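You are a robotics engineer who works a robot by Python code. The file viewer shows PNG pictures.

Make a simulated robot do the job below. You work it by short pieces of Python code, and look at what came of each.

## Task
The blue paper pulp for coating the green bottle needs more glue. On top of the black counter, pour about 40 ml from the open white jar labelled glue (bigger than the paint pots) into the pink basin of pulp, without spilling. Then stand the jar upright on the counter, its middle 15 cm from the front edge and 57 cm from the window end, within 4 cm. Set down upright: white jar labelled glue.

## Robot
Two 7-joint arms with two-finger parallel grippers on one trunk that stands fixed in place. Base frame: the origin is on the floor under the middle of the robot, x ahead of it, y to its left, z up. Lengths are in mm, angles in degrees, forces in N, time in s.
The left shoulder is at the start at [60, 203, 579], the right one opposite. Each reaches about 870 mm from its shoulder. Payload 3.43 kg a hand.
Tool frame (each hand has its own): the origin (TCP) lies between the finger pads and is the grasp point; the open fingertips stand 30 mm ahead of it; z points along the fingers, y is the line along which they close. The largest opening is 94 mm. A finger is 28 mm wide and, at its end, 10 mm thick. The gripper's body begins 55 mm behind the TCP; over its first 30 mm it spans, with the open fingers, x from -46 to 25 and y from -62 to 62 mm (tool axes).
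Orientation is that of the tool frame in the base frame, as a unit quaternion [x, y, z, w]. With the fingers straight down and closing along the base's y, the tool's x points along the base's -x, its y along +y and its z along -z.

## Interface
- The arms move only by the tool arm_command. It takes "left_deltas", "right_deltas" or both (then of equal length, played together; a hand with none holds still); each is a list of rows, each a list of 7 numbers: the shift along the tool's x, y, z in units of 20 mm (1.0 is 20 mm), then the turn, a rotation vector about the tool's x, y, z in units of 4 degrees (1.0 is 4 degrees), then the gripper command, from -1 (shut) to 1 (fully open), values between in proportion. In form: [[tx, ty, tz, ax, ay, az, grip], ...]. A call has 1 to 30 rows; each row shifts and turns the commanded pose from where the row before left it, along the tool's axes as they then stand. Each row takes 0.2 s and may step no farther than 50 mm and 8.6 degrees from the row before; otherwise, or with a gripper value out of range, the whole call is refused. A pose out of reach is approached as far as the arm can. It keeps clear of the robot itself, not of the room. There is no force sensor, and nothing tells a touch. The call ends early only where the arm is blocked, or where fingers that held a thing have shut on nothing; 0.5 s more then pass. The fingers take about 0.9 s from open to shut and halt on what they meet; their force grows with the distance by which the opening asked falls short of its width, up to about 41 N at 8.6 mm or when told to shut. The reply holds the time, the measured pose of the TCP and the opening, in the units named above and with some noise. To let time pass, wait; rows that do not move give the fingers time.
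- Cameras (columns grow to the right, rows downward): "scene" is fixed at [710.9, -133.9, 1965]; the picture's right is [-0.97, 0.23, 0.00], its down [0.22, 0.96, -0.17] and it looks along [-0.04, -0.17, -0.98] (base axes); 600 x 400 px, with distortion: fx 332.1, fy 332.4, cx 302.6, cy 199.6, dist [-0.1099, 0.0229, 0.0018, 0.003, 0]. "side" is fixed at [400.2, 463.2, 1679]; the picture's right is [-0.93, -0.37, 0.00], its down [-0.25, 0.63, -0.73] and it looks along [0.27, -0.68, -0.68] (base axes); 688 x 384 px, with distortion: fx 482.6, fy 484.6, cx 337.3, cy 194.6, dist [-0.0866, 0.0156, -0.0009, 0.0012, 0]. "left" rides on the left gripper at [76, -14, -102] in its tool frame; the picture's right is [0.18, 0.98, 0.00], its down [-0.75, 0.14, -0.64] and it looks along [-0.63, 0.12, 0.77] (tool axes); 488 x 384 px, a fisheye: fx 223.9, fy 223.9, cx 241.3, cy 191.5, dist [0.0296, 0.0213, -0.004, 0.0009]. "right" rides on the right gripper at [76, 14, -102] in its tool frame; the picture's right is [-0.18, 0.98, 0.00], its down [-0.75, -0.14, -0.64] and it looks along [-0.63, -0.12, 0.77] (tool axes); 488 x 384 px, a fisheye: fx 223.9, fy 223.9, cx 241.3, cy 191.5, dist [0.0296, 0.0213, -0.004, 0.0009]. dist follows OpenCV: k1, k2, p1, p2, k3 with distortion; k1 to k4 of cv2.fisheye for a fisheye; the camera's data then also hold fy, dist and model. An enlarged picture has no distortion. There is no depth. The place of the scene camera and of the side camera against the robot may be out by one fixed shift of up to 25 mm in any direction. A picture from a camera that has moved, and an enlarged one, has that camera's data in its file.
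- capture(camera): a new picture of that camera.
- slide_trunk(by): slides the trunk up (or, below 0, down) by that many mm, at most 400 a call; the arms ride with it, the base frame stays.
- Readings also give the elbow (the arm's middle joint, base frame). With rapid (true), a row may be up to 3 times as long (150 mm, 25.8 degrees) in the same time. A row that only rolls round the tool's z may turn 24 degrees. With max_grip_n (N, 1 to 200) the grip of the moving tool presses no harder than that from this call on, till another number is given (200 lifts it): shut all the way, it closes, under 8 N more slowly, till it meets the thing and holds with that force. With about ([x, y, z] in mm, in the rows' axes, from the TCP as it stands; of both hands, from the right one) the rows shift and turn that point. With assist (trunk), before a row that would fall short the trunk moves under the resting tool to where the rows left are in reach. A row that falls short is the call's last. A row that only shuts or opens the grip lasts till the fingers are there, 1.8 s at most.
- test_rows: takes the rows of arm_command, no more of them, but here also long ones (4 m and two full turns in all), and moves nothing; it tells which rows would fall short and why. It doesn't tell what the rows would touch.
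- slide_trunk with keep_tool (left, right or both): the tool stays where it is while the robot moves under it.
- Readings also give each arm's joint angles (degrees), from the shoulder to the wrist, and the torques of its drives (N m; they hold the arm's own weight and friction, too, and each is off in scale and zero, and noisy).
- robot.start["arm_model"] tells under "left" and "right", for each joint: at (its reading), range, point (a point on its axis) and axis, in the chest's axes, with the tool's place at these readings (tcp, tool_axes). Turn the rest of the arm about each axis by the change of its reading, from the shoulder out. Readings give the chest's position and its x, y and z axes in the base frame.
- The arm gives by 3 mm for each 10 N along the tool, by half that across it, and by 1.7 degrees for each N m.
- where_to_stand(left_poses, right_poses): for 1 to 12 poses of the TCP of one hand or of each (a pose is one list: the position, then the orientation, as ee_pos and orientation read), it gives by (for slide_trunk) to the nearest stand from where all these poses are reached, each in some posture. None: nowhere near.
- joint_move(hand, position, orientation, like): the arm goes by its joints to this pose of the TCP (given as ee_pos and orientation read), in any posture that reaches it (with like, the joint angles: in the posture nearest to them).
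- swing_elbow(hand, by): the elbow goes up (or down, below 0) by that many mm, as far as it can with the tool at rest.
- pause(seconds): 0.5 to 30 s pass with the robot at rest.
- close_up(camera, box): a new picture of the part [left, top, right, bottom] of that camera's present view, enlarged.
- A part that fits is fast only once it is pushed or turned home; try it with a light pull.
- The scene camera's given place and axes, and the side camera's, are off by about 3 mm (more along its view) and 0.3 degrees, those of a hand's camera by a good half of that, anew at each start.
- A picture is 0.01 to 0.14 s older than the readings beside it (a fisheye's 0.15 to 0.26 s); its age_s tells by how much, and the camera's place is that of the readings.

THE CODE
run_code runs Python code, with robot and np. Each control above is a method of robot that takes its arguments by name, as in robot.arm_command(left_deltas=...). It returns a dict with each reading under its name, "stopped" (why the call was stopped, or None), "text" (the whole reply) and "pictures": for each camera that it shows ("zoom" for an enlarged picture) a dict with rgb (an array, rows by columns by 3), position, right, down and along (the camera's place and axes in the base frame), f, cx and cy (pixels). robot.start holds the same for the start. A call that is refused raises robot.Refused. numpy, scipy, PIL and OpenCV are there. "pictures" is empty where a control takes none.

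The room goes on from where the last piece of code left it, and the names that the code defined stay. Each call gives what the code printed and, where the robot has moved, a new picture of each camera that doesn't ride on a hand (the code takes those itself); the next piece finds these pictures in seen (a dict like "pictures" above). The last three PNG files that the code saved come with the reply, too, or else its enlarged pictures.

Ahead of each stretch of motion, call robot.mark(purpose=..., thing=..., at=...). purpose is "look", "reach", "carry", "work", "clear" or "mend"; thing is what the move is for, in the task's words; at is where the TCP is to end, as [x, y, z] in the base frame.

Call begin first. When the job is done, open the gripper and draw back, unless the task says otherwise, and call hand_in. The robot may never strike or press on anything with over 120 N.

Request:
begin()

```text
The code runs in /workdir/runs/start0.
t: 0.0
left_ee_pos: [423.7, 202.9, 856.0]
left_orientation: [0.0, 1.0, 0.0, -0.001]
left_finger_gap: 94.0
left_joint angles: [-23.1, 11.9, 1.9, 61.5, -20.3, 114.0, 17.8]
left_joint torques: [-3.65, -8.47, 2.18, -4.88, -0.04, 0.01, 0.02]
left_elbow: [156.0, 274.4, 904.2]
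right_ee_pos: [151.0, -474.2, 855.7]
right_orientation: [0.0, 1.0, 0.0, -0.001]
right_finger_gap: 94.2
right_joint angles: [88.4, -26.5, 15.0, 77.4, 1.2, 109.0, -73.2]
right_joint torques: [-0.75, -7.19, -0.21, -5.87, -0.05, 0.08, 0.09]
right_elbow: [67.2, -199.3, 923.8]
trunk travel left (down, up): [-134.0, 116.0]
chest position: [0.4, -0.7, 577.0]
chest axes: [[1.0, 0.0, -0.0013], [0.0, 1.0, 0.0003], [0.0013, -0.0003, 1.0]]
at 0 s; pictures: scene, side
```

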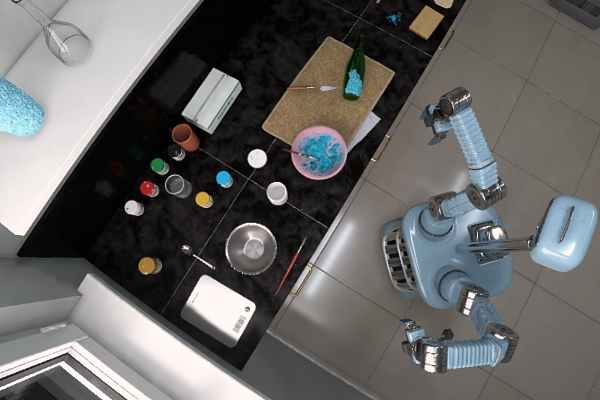

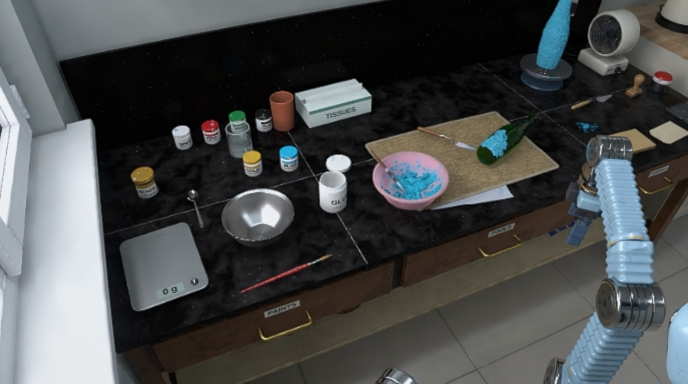

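```python
import cv2, json
from PIL import Image
print({k:v for k,v in robot.start.items() if k not in('pictures','text')})
P0=robot.start['pictures']
for c,p in P0.items(): print(c,{k:v for k,v in p.items() if k!='rgb'})
def save(p,name,s=1):
    im=Image.fromarray(p['rgb'] if isinstance(p,dict) else p)
    if s!=1: im=im.resize((int(im.width*s),int(im.height*s)),Image.LANCZOS)
    im.save(name)
save(P0['scene'],'scene.png',2.5); save(P0['side'],'side.png',2.5)
r=robot.close_up(camera='side',box=[300,135,460,235]); z1=r['pictures']['zoom']; print({k:v for k,v in z1.items() if k!='rgb'},z1['rgb'].shape)
save(z1,'z1.png')
```

```text
{'stopped': None, 't': 0.0, 'left_ee_pos': [423.7, 202.9, 856.0], 'left_orientation': [0.0, 1.0, 0.0, -0.001], 'left_finger_gap': 94.0, 'left_joint angles': [-23.1, 11.9, 1.9, 61.5, -20.3, 114.0, 17.8], 'left_joint torques': [-3.65, -8.47, 2.18, -4.88, -0.04, 0.01, 0.02], 'left_elbow': [156.0, 274.4, 904.2], 'right_ee_pos': [151.0, -474.2, 855.7], 'right_orientation': [0.0, 1.0, 0.0, -0.001], 'right_finger_gap': 94.2, 'right_joint angles': [88.4, -26.5, 15.0, 77.4, 1.2, 109.0, -73.2], 'right_joint torques': [-0.75, -7.19, -0.21, -5.87, -0.05, 0.08, 0.09], 'right_elbow': [67.2, -199.3, 923.8], 'trunk travel left (down, up)': [-134.0, 116.0], 'chest position': [0.4, -0.7, 577.0], 'chest axes': [[1.0, 0.0, -0.0013], [0.0, 1.0, 0.0003], [0.0013, -0.0003, 1.0]], 'arm_model': {'left': {'at': [-23.09, 11.87, 1.92, 61.49, -20.33, 114.01, 17.84], 'range': [[-129.0, 129.0], [-84.0, 118.0], [-147.0, 147.0], [2.0, 147.0], [-164.0, 164.0], [-115.0, 115.0], [-172.0, 172.0]], 'point': [[59.4, 147.4, -151.0], [59.2, 203.0, 1.1], [78.6, 229.8, 98.6], [156.1, 275.5, 324.3], [234.8, 263.5, 397.0], [421.9, 203.2, 485.0], [422.1, 203.2, 415.0]], 'axis': [[-0.0013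, 0.3432, 0.9393], [0.3926, 0.864, -0.3152], [-0.188, -0.2601, -0.9471], [0.4225, 0.8491, -0.317], [-0.8688, 0.2798, -0.4084], [0.3065, 0.9519, 0.0001], [-0.0016, 0.0004, 1.0]], 'slides': [False, False, False, False, False, False, False], 'tcp': [422.3, 203.1, 280.0], 'tool_axes': [[-1.0, 0.0001, -0.0016], [0.0001, 1.0, -0.0004], [0.0016, -0.0004, -1.0]]}, 'right': {'at': [88.4, -26.54, 14.97, 77.38, 1.23, 109.02, -73.21], 'range': [[-129.0, 129.0], [-84.0, 118.0], [-147.0, 147.0], [2.0, 147.0], [-164.0, 164.0], [-115.0, 115.0], [-172.0, 172.0]], 'point': [[59.4, -147.2, -150.9], [59.2, -202.6, 1.2], [57.8, -191.0, 103.5], [64.8, -198.6, 346.3], [89.7, -278.7, 413.9], [148.3, -473.7, 484.3], [148.5, -473.7, 414.3]], 'axis': [[0.0013, 0.3426, -0.9395], [0.9996, 0.0263, 0.0109], [-0.0138, 0.1131, 0.9935], [0.9593, 0.2819, -0.0188], [0.2724, -0.905, 0.3267], [0.9574, 0.2887, 0.0015], [0.0017, -0.0003, -1.0]], 'slides': [False, False, False, False, False, False, False], 'tcp': [148.7, -473.8, 279.3], 'tool_axes': [[-1.0, 0.0001, -0.0017], [0.0001, 1.0, -0.0003], [0.0017, -0.0003, -1.0]]}}}
scene {'position': array([ 710.9, -133.9, 1965. ]), 'right': array([-0.9738,  0.2275,  0.    ]), 'down': array([ 0.224 ,  0.9591, -0.1729]), 'along': array([-0.0393, -0.1684, -0.9849]), 'f': 332.1, 'cx': 302.6, 'cy': 199.6, 'fy': 332.4, 'dist': array([-0.1099,  0.0229,  0.0018,  0.003 ,  0.    ]), 'model': 'radial', 'age_s': 0.097}
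right {'position': array([  73.5, -460.8,  957.9]), 'right': array([0.183 , 0.9831, 0.0016]), 'down': array([ 0.7542, -0.1414,  0.6412]), 'along': array([ 0.6307, -0.1161, -0.7674]), 'f': 223.9, 'cx': 241.3, 'cy': 191.5, 'fy': 223.9, 'dist': array([ 0.0296,  0.0213, -0.004 ,  0.0009]), 'model': 'fisheye', 'age_s': 0.223}
left {'position': array([348.2, 188.1, 957.9]), 'right': array([-1.858e-01,  9.826e-01,  9.000e-04]), 'down': array([0.7546, 0.1421, 0.6407]), 'along': array([ 0.6294,  0.1197, -0.7678]), 'f': 223.9, 'cx': 241.3, 'cy': 191.5, 'fy': 223.9, 'dist': array([ 0.0296,  0.0213, -0.004 ,  0.0009]), 'model': 'fisheye', 'age_s': 0.177}
side {'position': array([ 400.2,  463.2, 1679. ]), 'right': array([-0.9284, -0.3717,  0.    ]), 'down': array([-0.2535,  0.6331, -0.7314]), 'along': array([ 0.2718, -0.679 , -0.682 ]), 'f': 482.6, 'cx': 337.3, 'cy': 194.6, 'fy': 484.6, 'dist': array([-0.0866,  0.0156, -0.0009,  0.0012,  0.    ]), 'model': 'radial', 'age_s': 0.106}
{'position': array([ 400.2,  463.2, 1679. ]), 'right': array([-0.9284, -0.3717,  0.    ]), 'down': array([-0.2535,  0.6331, -0.7314]), 'along': array([ 0.2718, -0.679 , -0.682 ]), 'f': 1841.3, 'cx': 179.8, 'cy': 227.6, 'age_s': 0.103} (382, 688, 3)
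at 0 s; pictures: scene.png, side.png, z1.png
```

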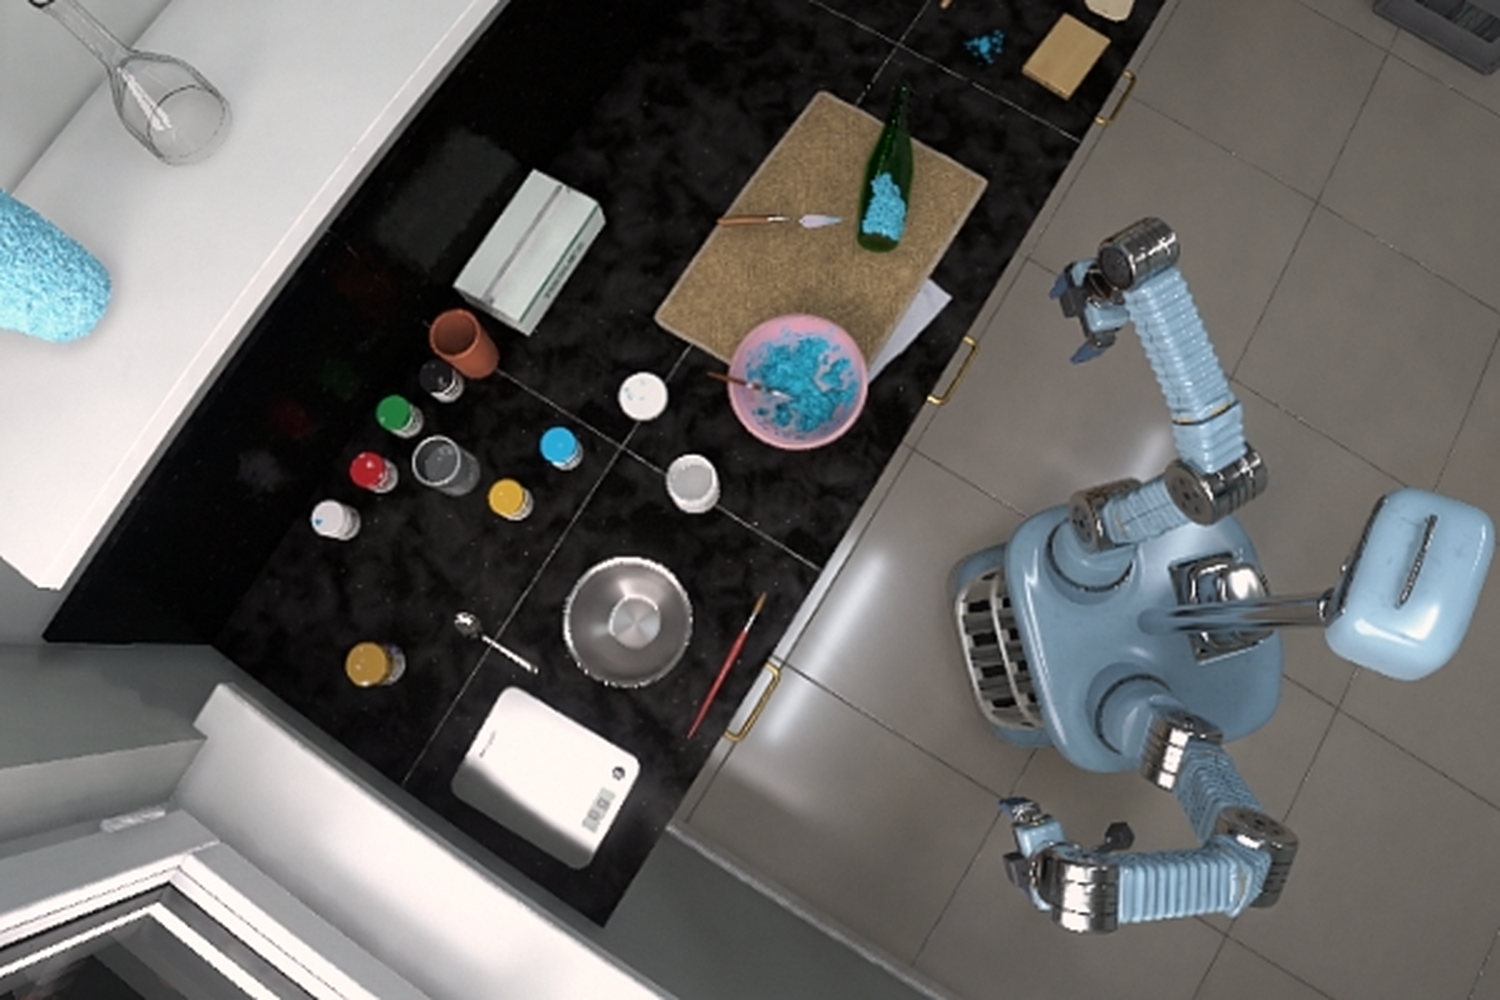

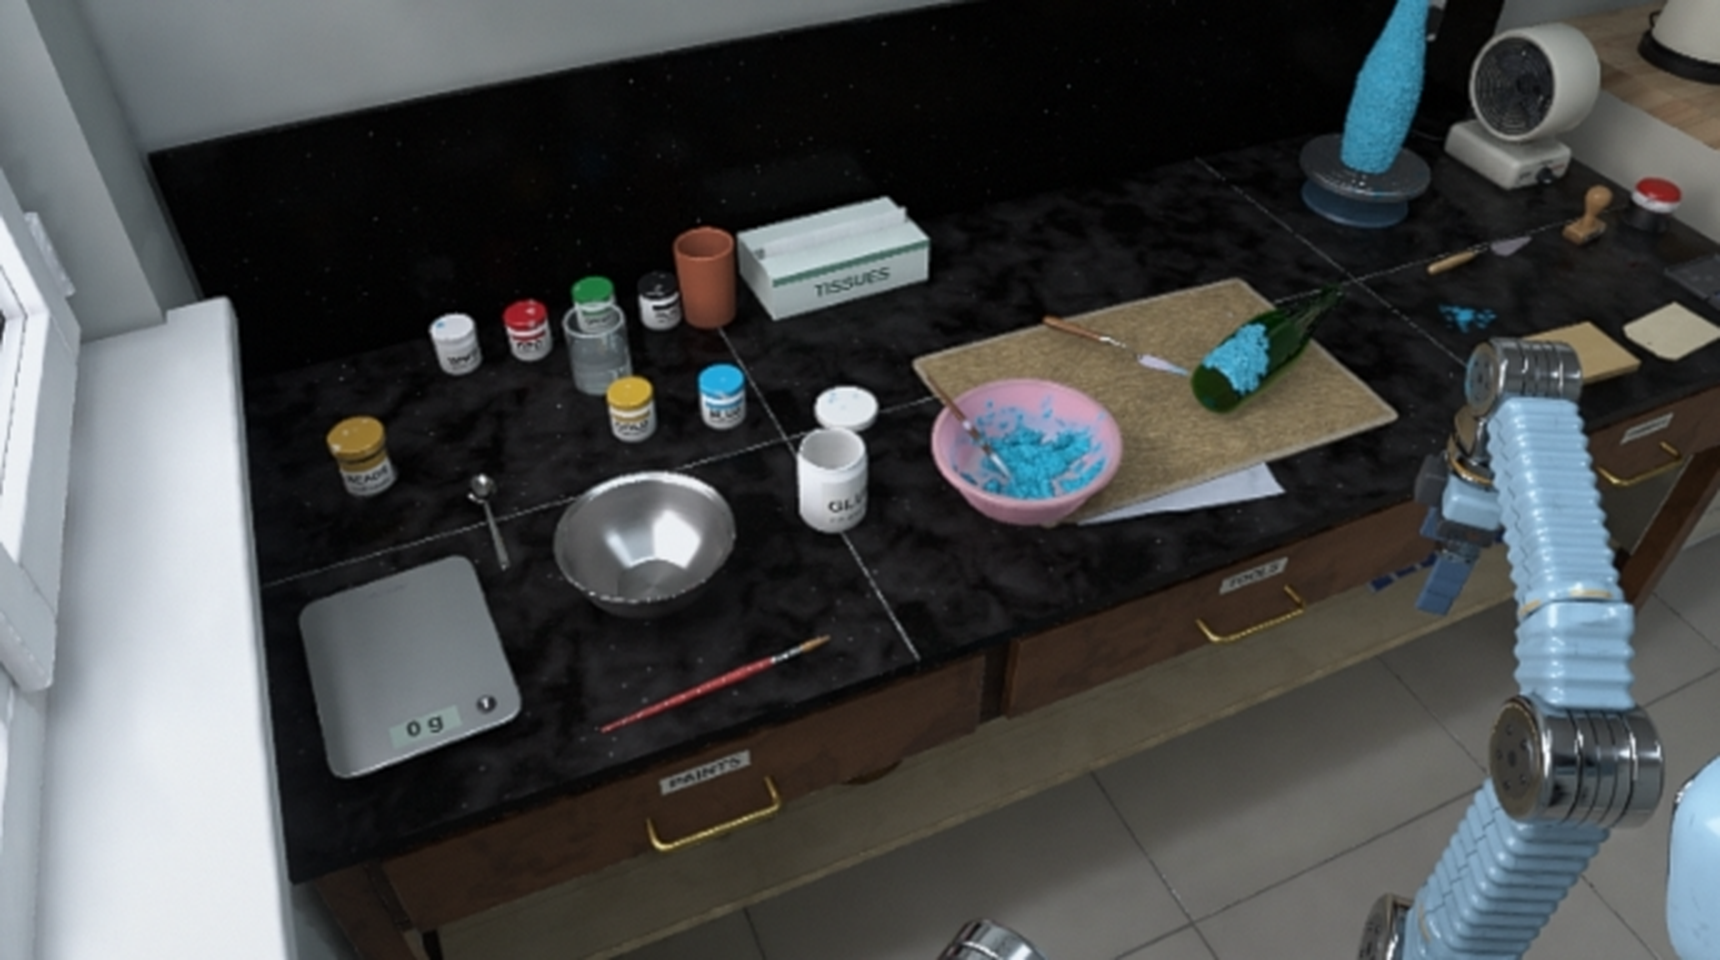

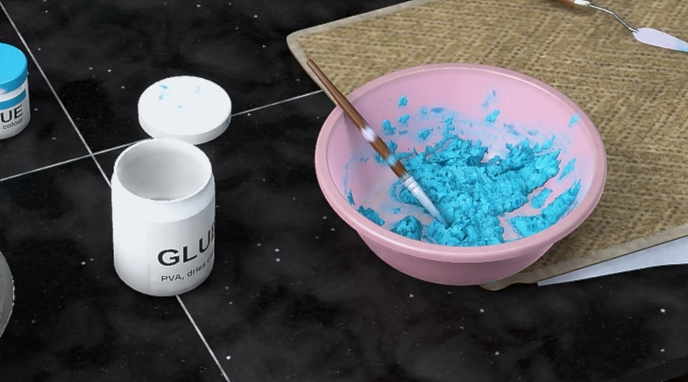

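```python
def zoom(cam,box,name=None,s=1):
    z=robot.close_up(camera=cam,box=box)['pictures']['zoom']
    if name: save(z,name,s)
    print(name,{k:v for k,v in z.items() if k in('f','cx','cy')},z['rgb'].shape)
    return z
zj_side=zoom('side',[290,165,376,215],'a.png',2)
zj_scene=zoom('scene',[240,168,315,218],'b.png',2)
zb_scene=zoom('scene',[260,115,380,195],'c.png',2)
```

```text
a.png {'f': 3695.3, 'cx': 376.9, 'cy': 226.0} (382, 688, 3)
b.png {'f': 2613.8, 'cx': 499.2, 'cy': 250.4} (396, 600, 3)
c.png {'f': 1620.9, 'cx': 214.1, 'cy': 418.3} (396, 600, 3)
at 0 s; pictures: a.png, b.png, c.png
```

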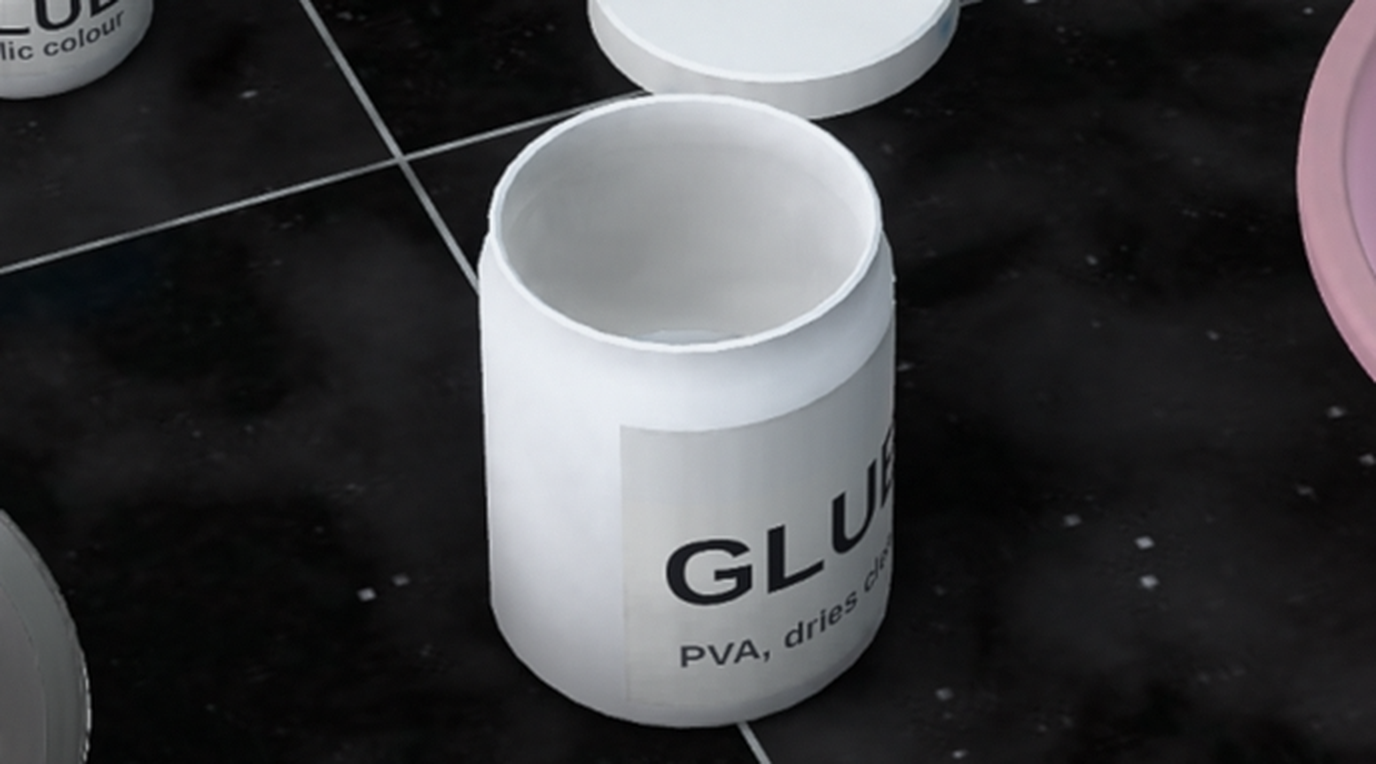

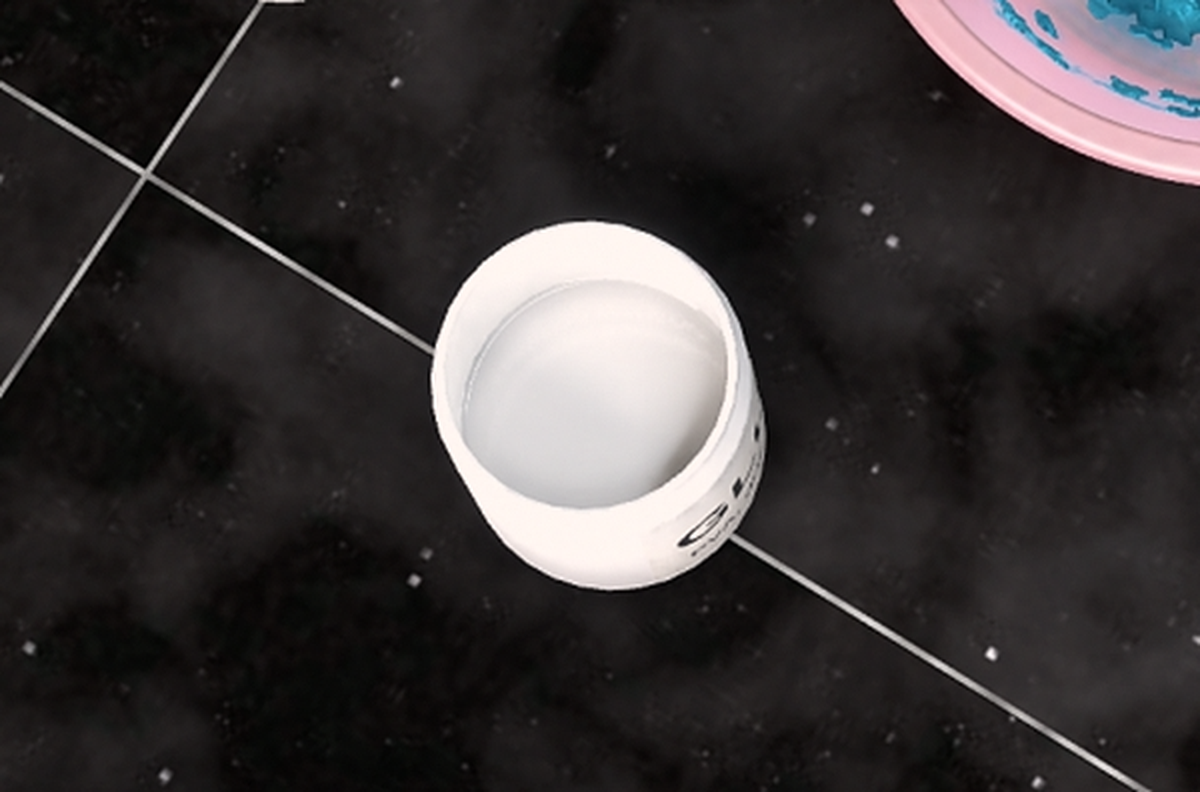

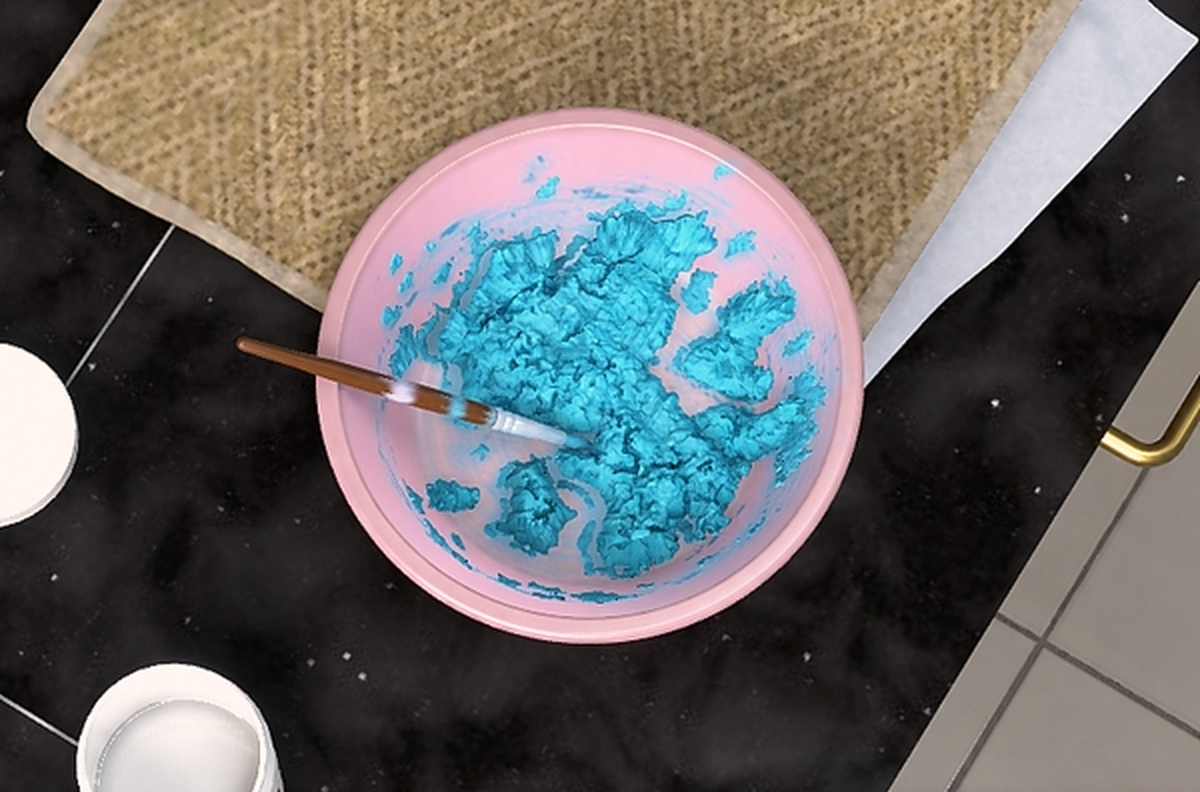

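```python
save(P0['left'],'l.png',2.5); save(P0['right'],'r.png',2.5)
```

```text
at 0 s; pictures: l.png, r.png
```

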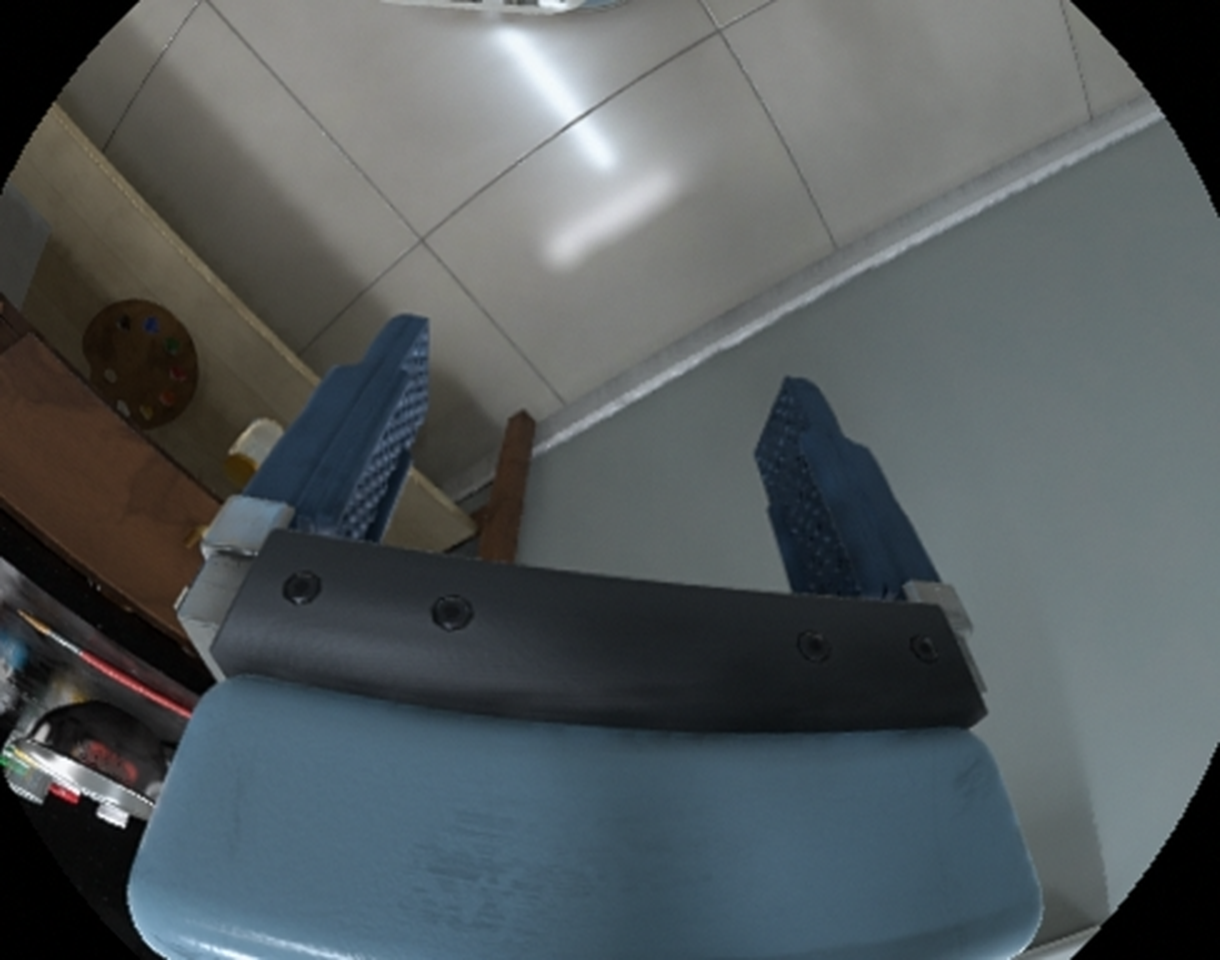

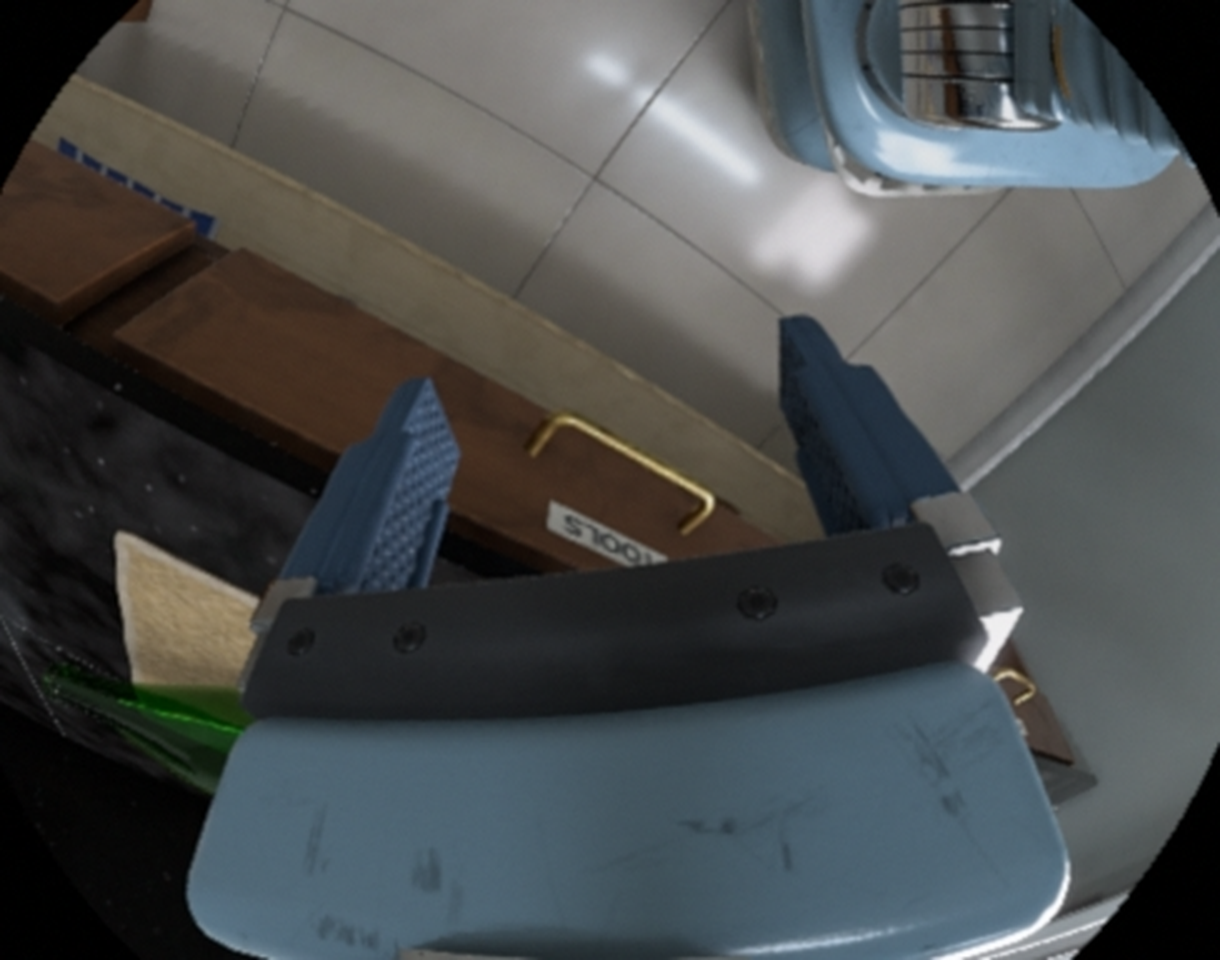

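```python
from scipy.spatial.transform import Rotation as Rot
from scipy.optimize import least_squares
np.set_printoptions(precision=2,suppress=True,linewidth=160)
def Kof(p): return np.array([[p['f'],0,p['cx']],[0,p.get('fy',p['f']),p['cy']],[0,0,1.]])
def Rof(p): return np.array([p['right'],p['down'],p['along']],float)
def ray(p,u,v):
    pt=np.array([[[u,v]]],float)
    if 'dist' in p and p['dist'] is not None:
        if p['model']=='fisheye': n=cv2.fisheye.undistortPoints(pt,Kof(p),np.array(p['dist'],float))[0,0]
        else: n=cv2.undistortPointsIter(pt,Kof(p),np.array(p['dist'],float),None,None,(3,100,1e-9))[0,0]
    else: n=np.array([(u-p['cx'])/p['f'],(v-p['cy'])/p.get('fy',p['f'])])
    d=Rof(p).T@np.array([n[0],n[1],1.]); return np.array(p['position'],float),d/np.linalg.norm(d)
def proj(p,X):
    X=np.atleast_2d(np.array(X,float)); C=(X-np.array(p['position']))@Rof(p).T
    if 'dist' in p and p['dist'] is not None:
        if p['model']=='fisheye':
            r=np.hypot(C[:,0],C[:,1]); th=np.arctan2(r,C[:,2]); k=p['dist']
            td=th*(1+k[0]*th**2+k[1]*th**4+k[2]*th**6+k[3]*th**8)
            return np.c_[p['f']*td*C[:,0]/r+p['cx'],p['fy']*td*C[:,1]/r+p['cy']]
        return cv2.projectPoints(C,np.zeros(3),np.zeros(3),Kof(p),np.array(p['dist'],float))[0][:,0]
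    return np.c_[p['f']*C[:,0]/C[:,2]+p['cx'],p.get('fy',p['f'])*C[:,1]/C[:,2]+p['cy']]
def onz(p,u,v,z):
    o,d=ray(p,u,v); return o+d*(z-o[2])/d[2]
def tri(*rs):
    A=np.zeros((3,3));b=np.zeros(3)
    for o,d in rs:
        M=np.eye(3)-np.outer(d,d);A+=M;b+=M@o
    X=np.linalg.solve(A,b)
    return X,[round(float(np.linalg.norm(np.cross(X-o,d))),1) for o,d in rs]
def U(u,v,s): return ((u+.5)/s-.5,(v+.5)/s-.5)
for a,b in [((401,159),(146,175)),((366,594),(414,580)),((402,580),(427,553)),((1144,542),(867,209)),((1148,581),(892,241)),((1072,520),(809,218))]:
    print(tri(ray(zj_side,*U(*a,2)),ray(zj_scene,*U(*b,2))))
print('rim',tri(ray(zj_side,*U(685,222,2)),ray(zj_scene,*U(585,370,2))))
zc_scene=zoom('scene',[180,280,330,380],'a.png',2)
zc_side=zoom('side',[70,250,290,374],'b.png',2)
zw_scene=zoom('scene',[10,200,190,320],'c.png',2)
```

```text
(array([ 834.99, -448.86,  810.83]), [1.1, 1.1])
(array([ 795.27, -344.21,  810.33]), [1.1, 1.1])
(array([ 791.09, -349.58,  810.29]), [1.2, 1.2])
(array([ 677.43, -403.96,  811.22]), [1.4, 1.4])
(array([ 673.62, -395.47,  811.  ]), [1.3, 1.3])
(array([ 690.73, -404.98,  810.8 ]), [1.3, 1.3])
rim (array([ 744.91, -364.46,  893.68]), [1.3, 1.3])
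a.png {'f': 1216.0, 'cx': 485.4, 'cy': -296.0} (396, 600, 3)
b.png {'f': 1407.1, 'cx': 819.4, 'cy': -161.3} (382, 688, 3)
c.png {'f': 941.6, 'cx': 924.2, 'cy': 9.8} (396, 600, 3)
at 0 s; pictures: a.png, b.png, c.png
```

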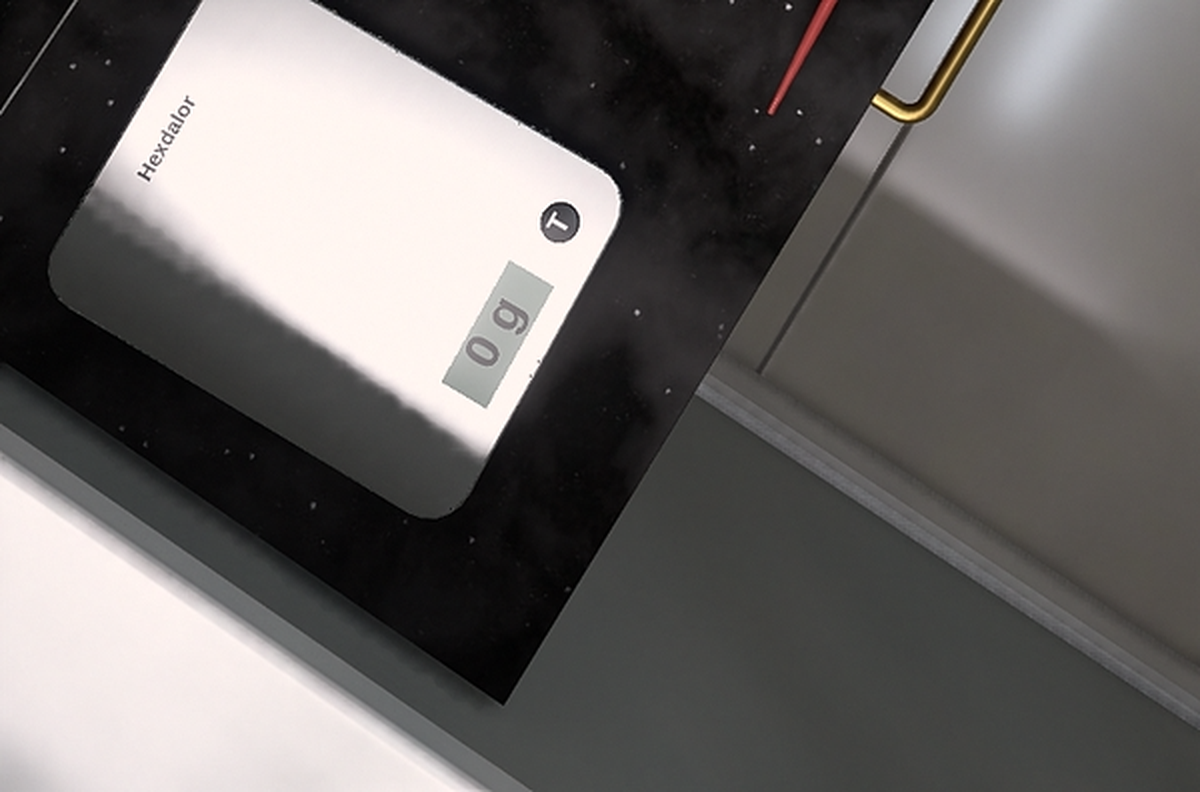

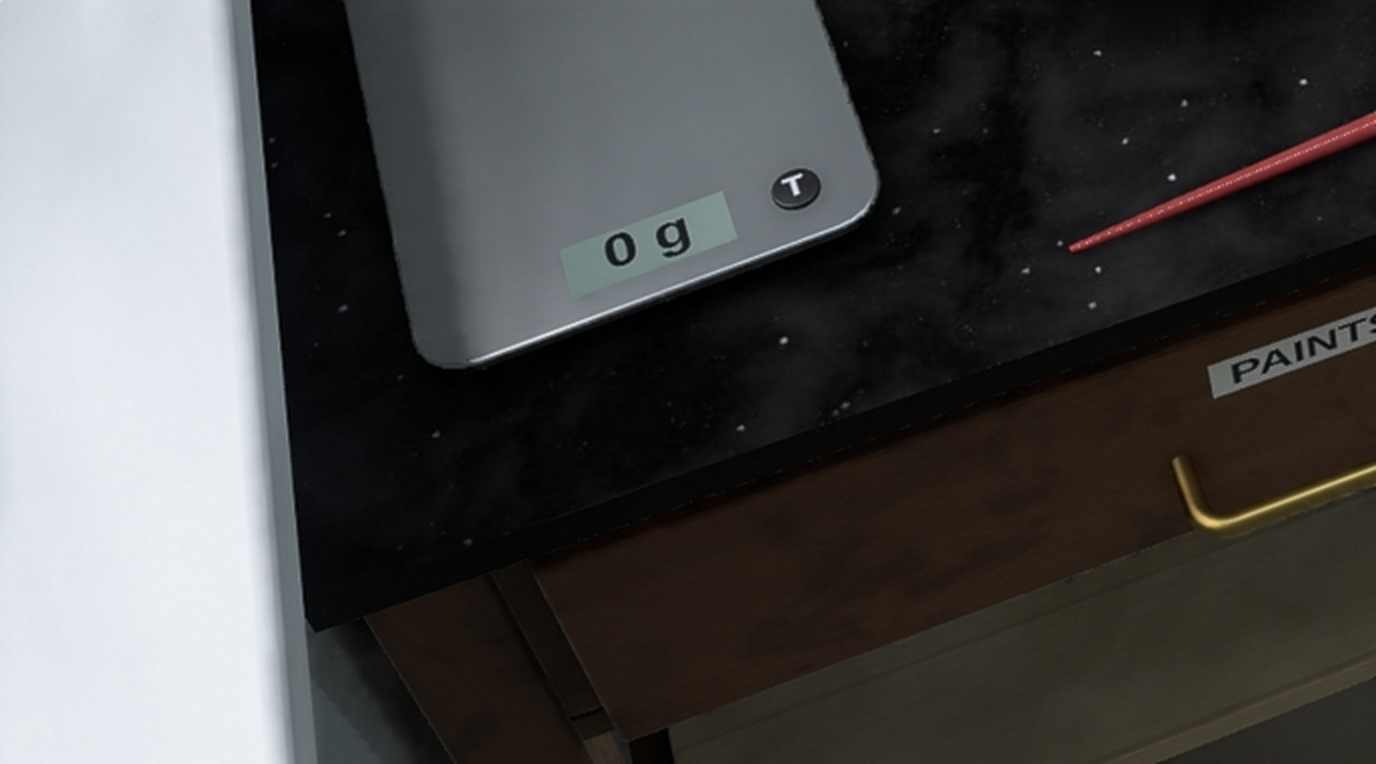

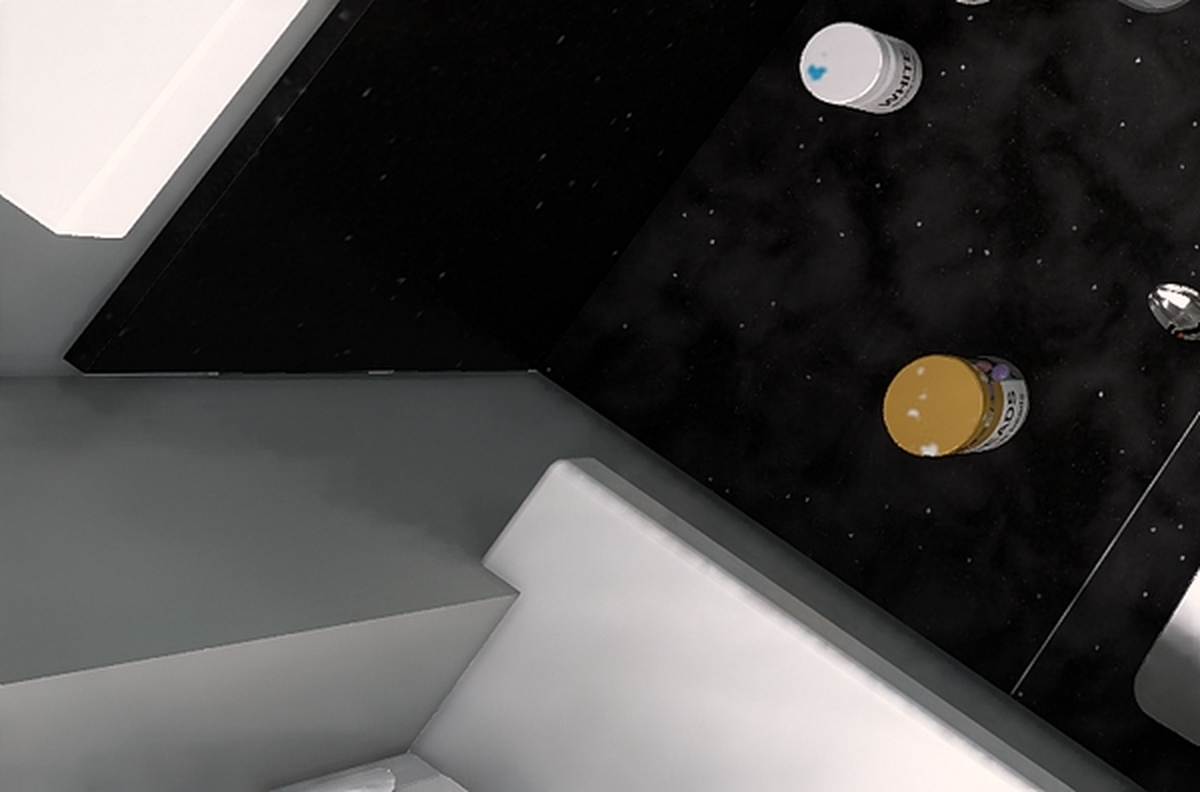

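```python
ZC=810.7
corner=onz(zc_scene,*U(504,705,2),ZC); print('corner',corner)
fe=[onz(zc_scene,*U(932,0,2),ZC),onz(zb_scene,*U(890,790,2),ZC),onz(zb_scene,*U(1199,283,2),ZC),onz(P0['scene'],*U(1166,0,2.5),ZC)]
for p in fe: d=p-corner; print(p,np.degrees(np.arctan2(d[1],d[0])))
we=[onz(zc_scene,*U(0,361,2),ZC),onz(zw_scene,*U(1013,695,2),ZC),onz(zw_scene,*U(538,371,2),ZC)]
for p in we: d=p-corner; print(p,np.degrees(np.arctan2(d[1],d[0])),np.linalg.norm(d))
for a,b in [((783,341),(637,312)),((741,428),(668,391)),((436,435),(472,540)),((1098,269),(800,112))]:
    print(tri(ray(zc_side,*U(*a,2)),ray(zc_scene,*U(*b,2))))
zg1=zoom('scene',[405,85,495,155],'a.png',2)
zg2=zoom('side',[540,160,660,260],'b.png',2)
zg3=zoom('scene',[385,305,475,375],'c.png',2)
```

```text
corner [997.29 186.73 810.7 ]
[745.65 -65.12 810.7 ] -134.9751489957437
[ 498.08 -310.1   810.7 ] -135.13615338939192
[ 337.58 -470.13  810.7 ] -135.1238752468276
[ -205.56 -1014.9    810.7 ] -135.0289006521053
[1190.5    -6.28  810.7 ] -44.971450816985644 273.1053220704716
[1232.68  -51.93  810.7 ] -45.39486420025092 335.22075976995296
[1482.96 -301.92  810.7 ] -45.17550255903614 688.9566879816505
(array([906.12,  38.34, 806.97]), [1.2, 1.2])
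(array([899.14,  74.57, 807.33]), [1.5, 1.5])
(array([997.72, 116.57, 806.63]), [1.3, 1.3])
(array([814.99, -30.58, 808.55]), [1.2, 1.2])
a.png {'f': 1744.6, 'cx': -500.6, 'cy': 632.5} (396, 600, 3)
b.png {'f': 1781.4, 'cx': -654.0, 'cy': 131.2} (382, 688, 3)
c.png {'f': 1686.5, 'cx': -372.9, 'cy': -542.3} (396, 600, 3)
at 0 s; pictures: a.png, b.png, c.png
```

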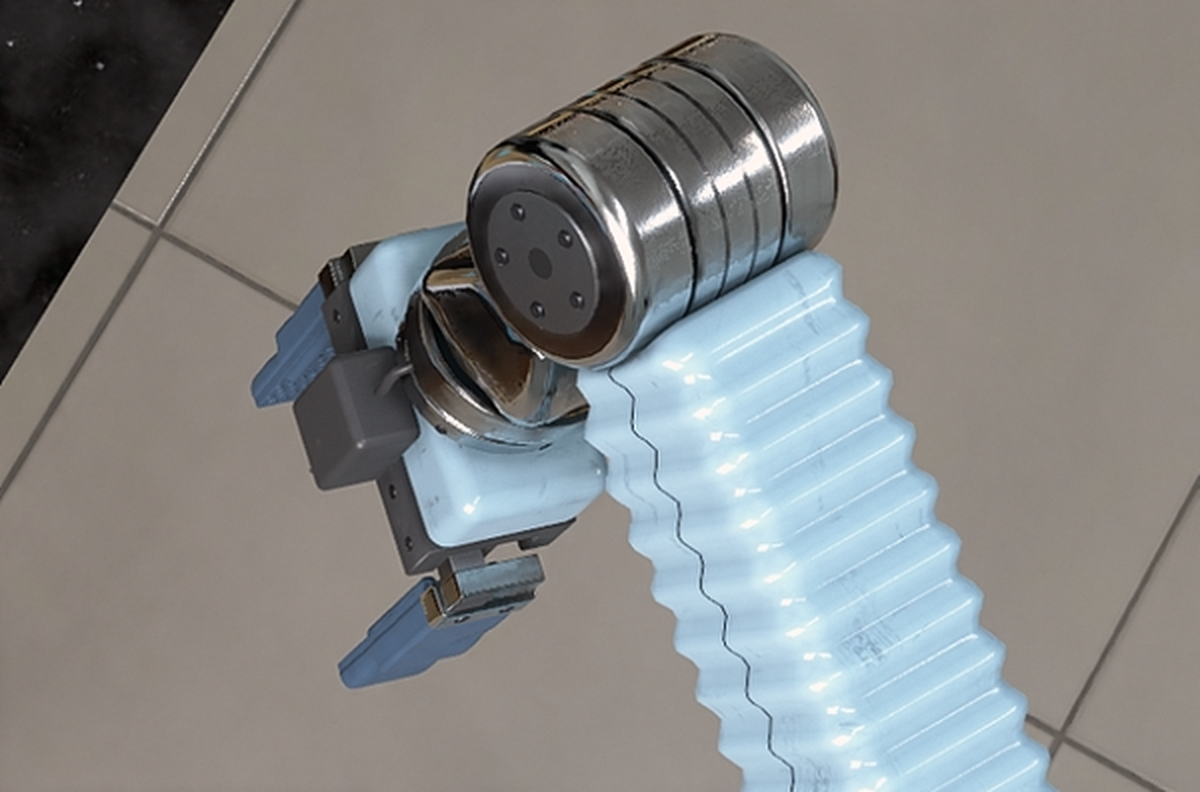

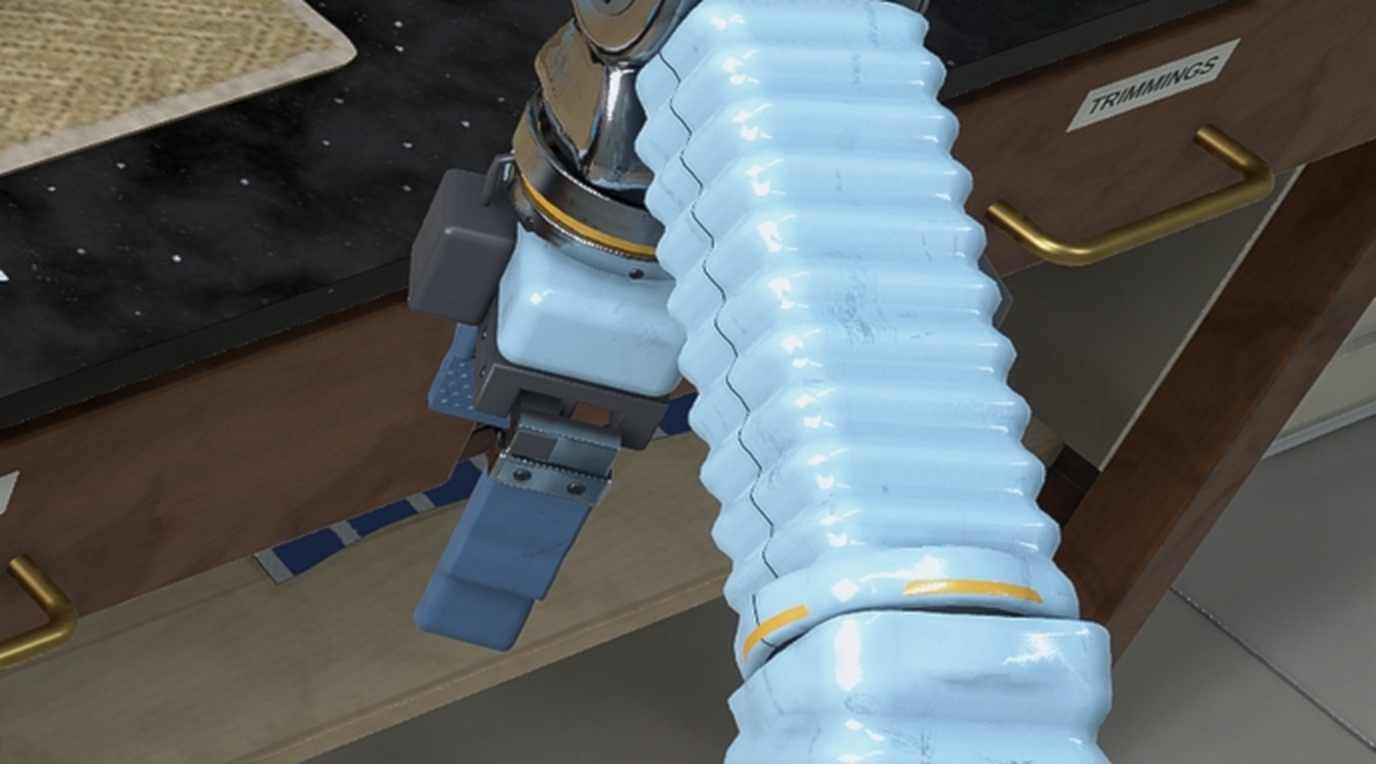

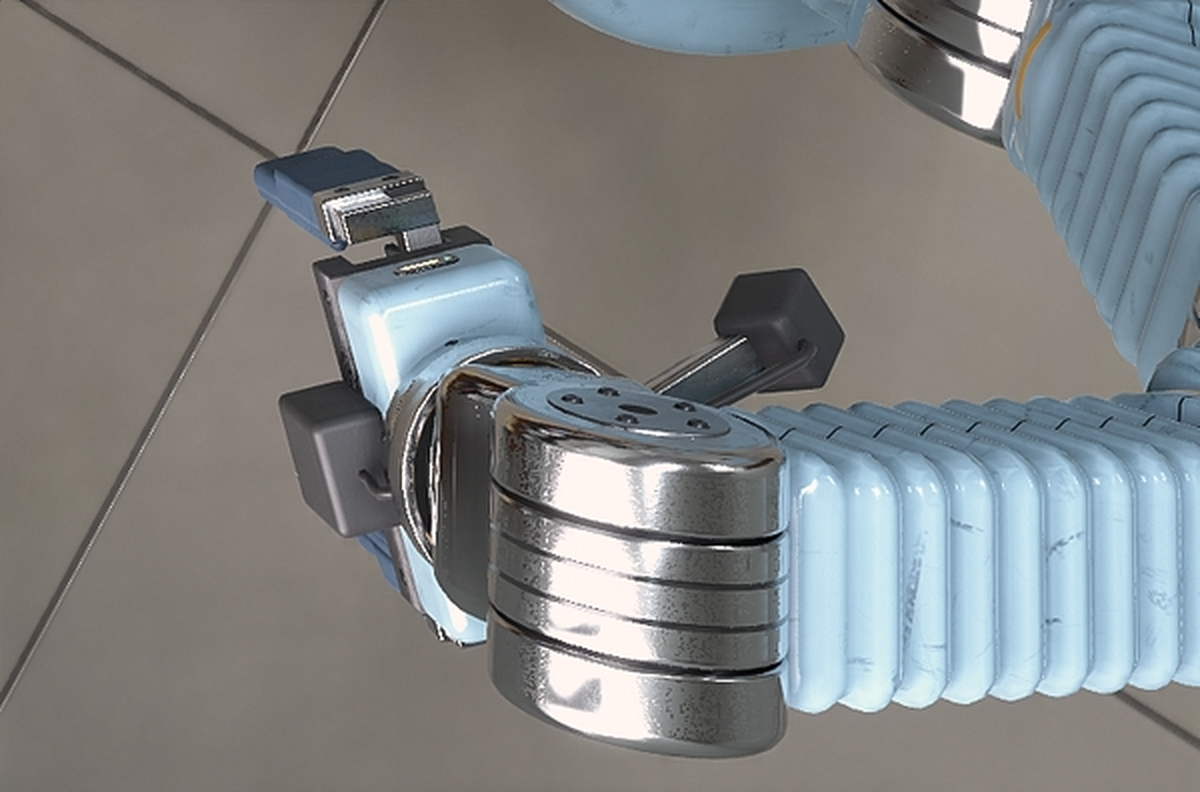

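```python
print(tri(ray(zg1,*U(346,688,2)),ray(zg2,*U(412,628,2))),'expect',[165,-417.1,825.7])
print(tri(ray(zg1,*U(257,408,2)),ray(zg2,*U(427,409,2))),'expect',[165,-521.3,825.7])
def overlay(p,polys,name,s=2,closed=True,col=(255,0,0)):
    im=cv2.resize(p['rgb'],None,fx=s,fy=s,interpolation=cv2.INTER_CUBIC)
    for X in polys:
        q=(proj(p,X)+.5)*s-.5
        if len(q)==1: cv2.circle(im,tuple(np.round(q[0]).astype(int)),3,col,-1)
        else: cv2.polylines(im,[np.round(q*16).astype(np.int32)],closed,col,1,cv2.LINE_AA,4)
    Image.fromarray(im).save(name)
def fingers(pos,R,gap):
    out=[]
    for sg in(1,-1):
        a=gap/2*sg;b=(gap/2+10)*sg
        out.append(np.array([[14,a,30],[14,b,30],[-14,b,30],[-14,a,30]])@R.T+pos)
        out.append(np.array([[14,a,30],[14,a,-30],[-14,a,-30],[-14,a,30]])@R.T+pos)
    return out
S=robot.start
Rr=Rot.from_quat(S['right_orientation']).as_matrix()
fr=fingers(np.array(S['right_ee_pos']),Rr,94.2); fl=fingers(np.array(S['left_ee_pos']),Rr,94)
overlay(zg1,fr,'a.png');overlay(zg2,fr,'b.png');overlay(zg3,fl,'c.png')
```

```text
(array([ 177.16, -416.07,  839.36]), [1.3, 1.3]) expect [165, -417.1, 825.7]
(array([ 177.03, -519.34,  839.1 ]), [1.7, 1.7]) expect [165, -521.3, 825.7]
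at 0 s; pictures: a.png, b.png, c.png
```

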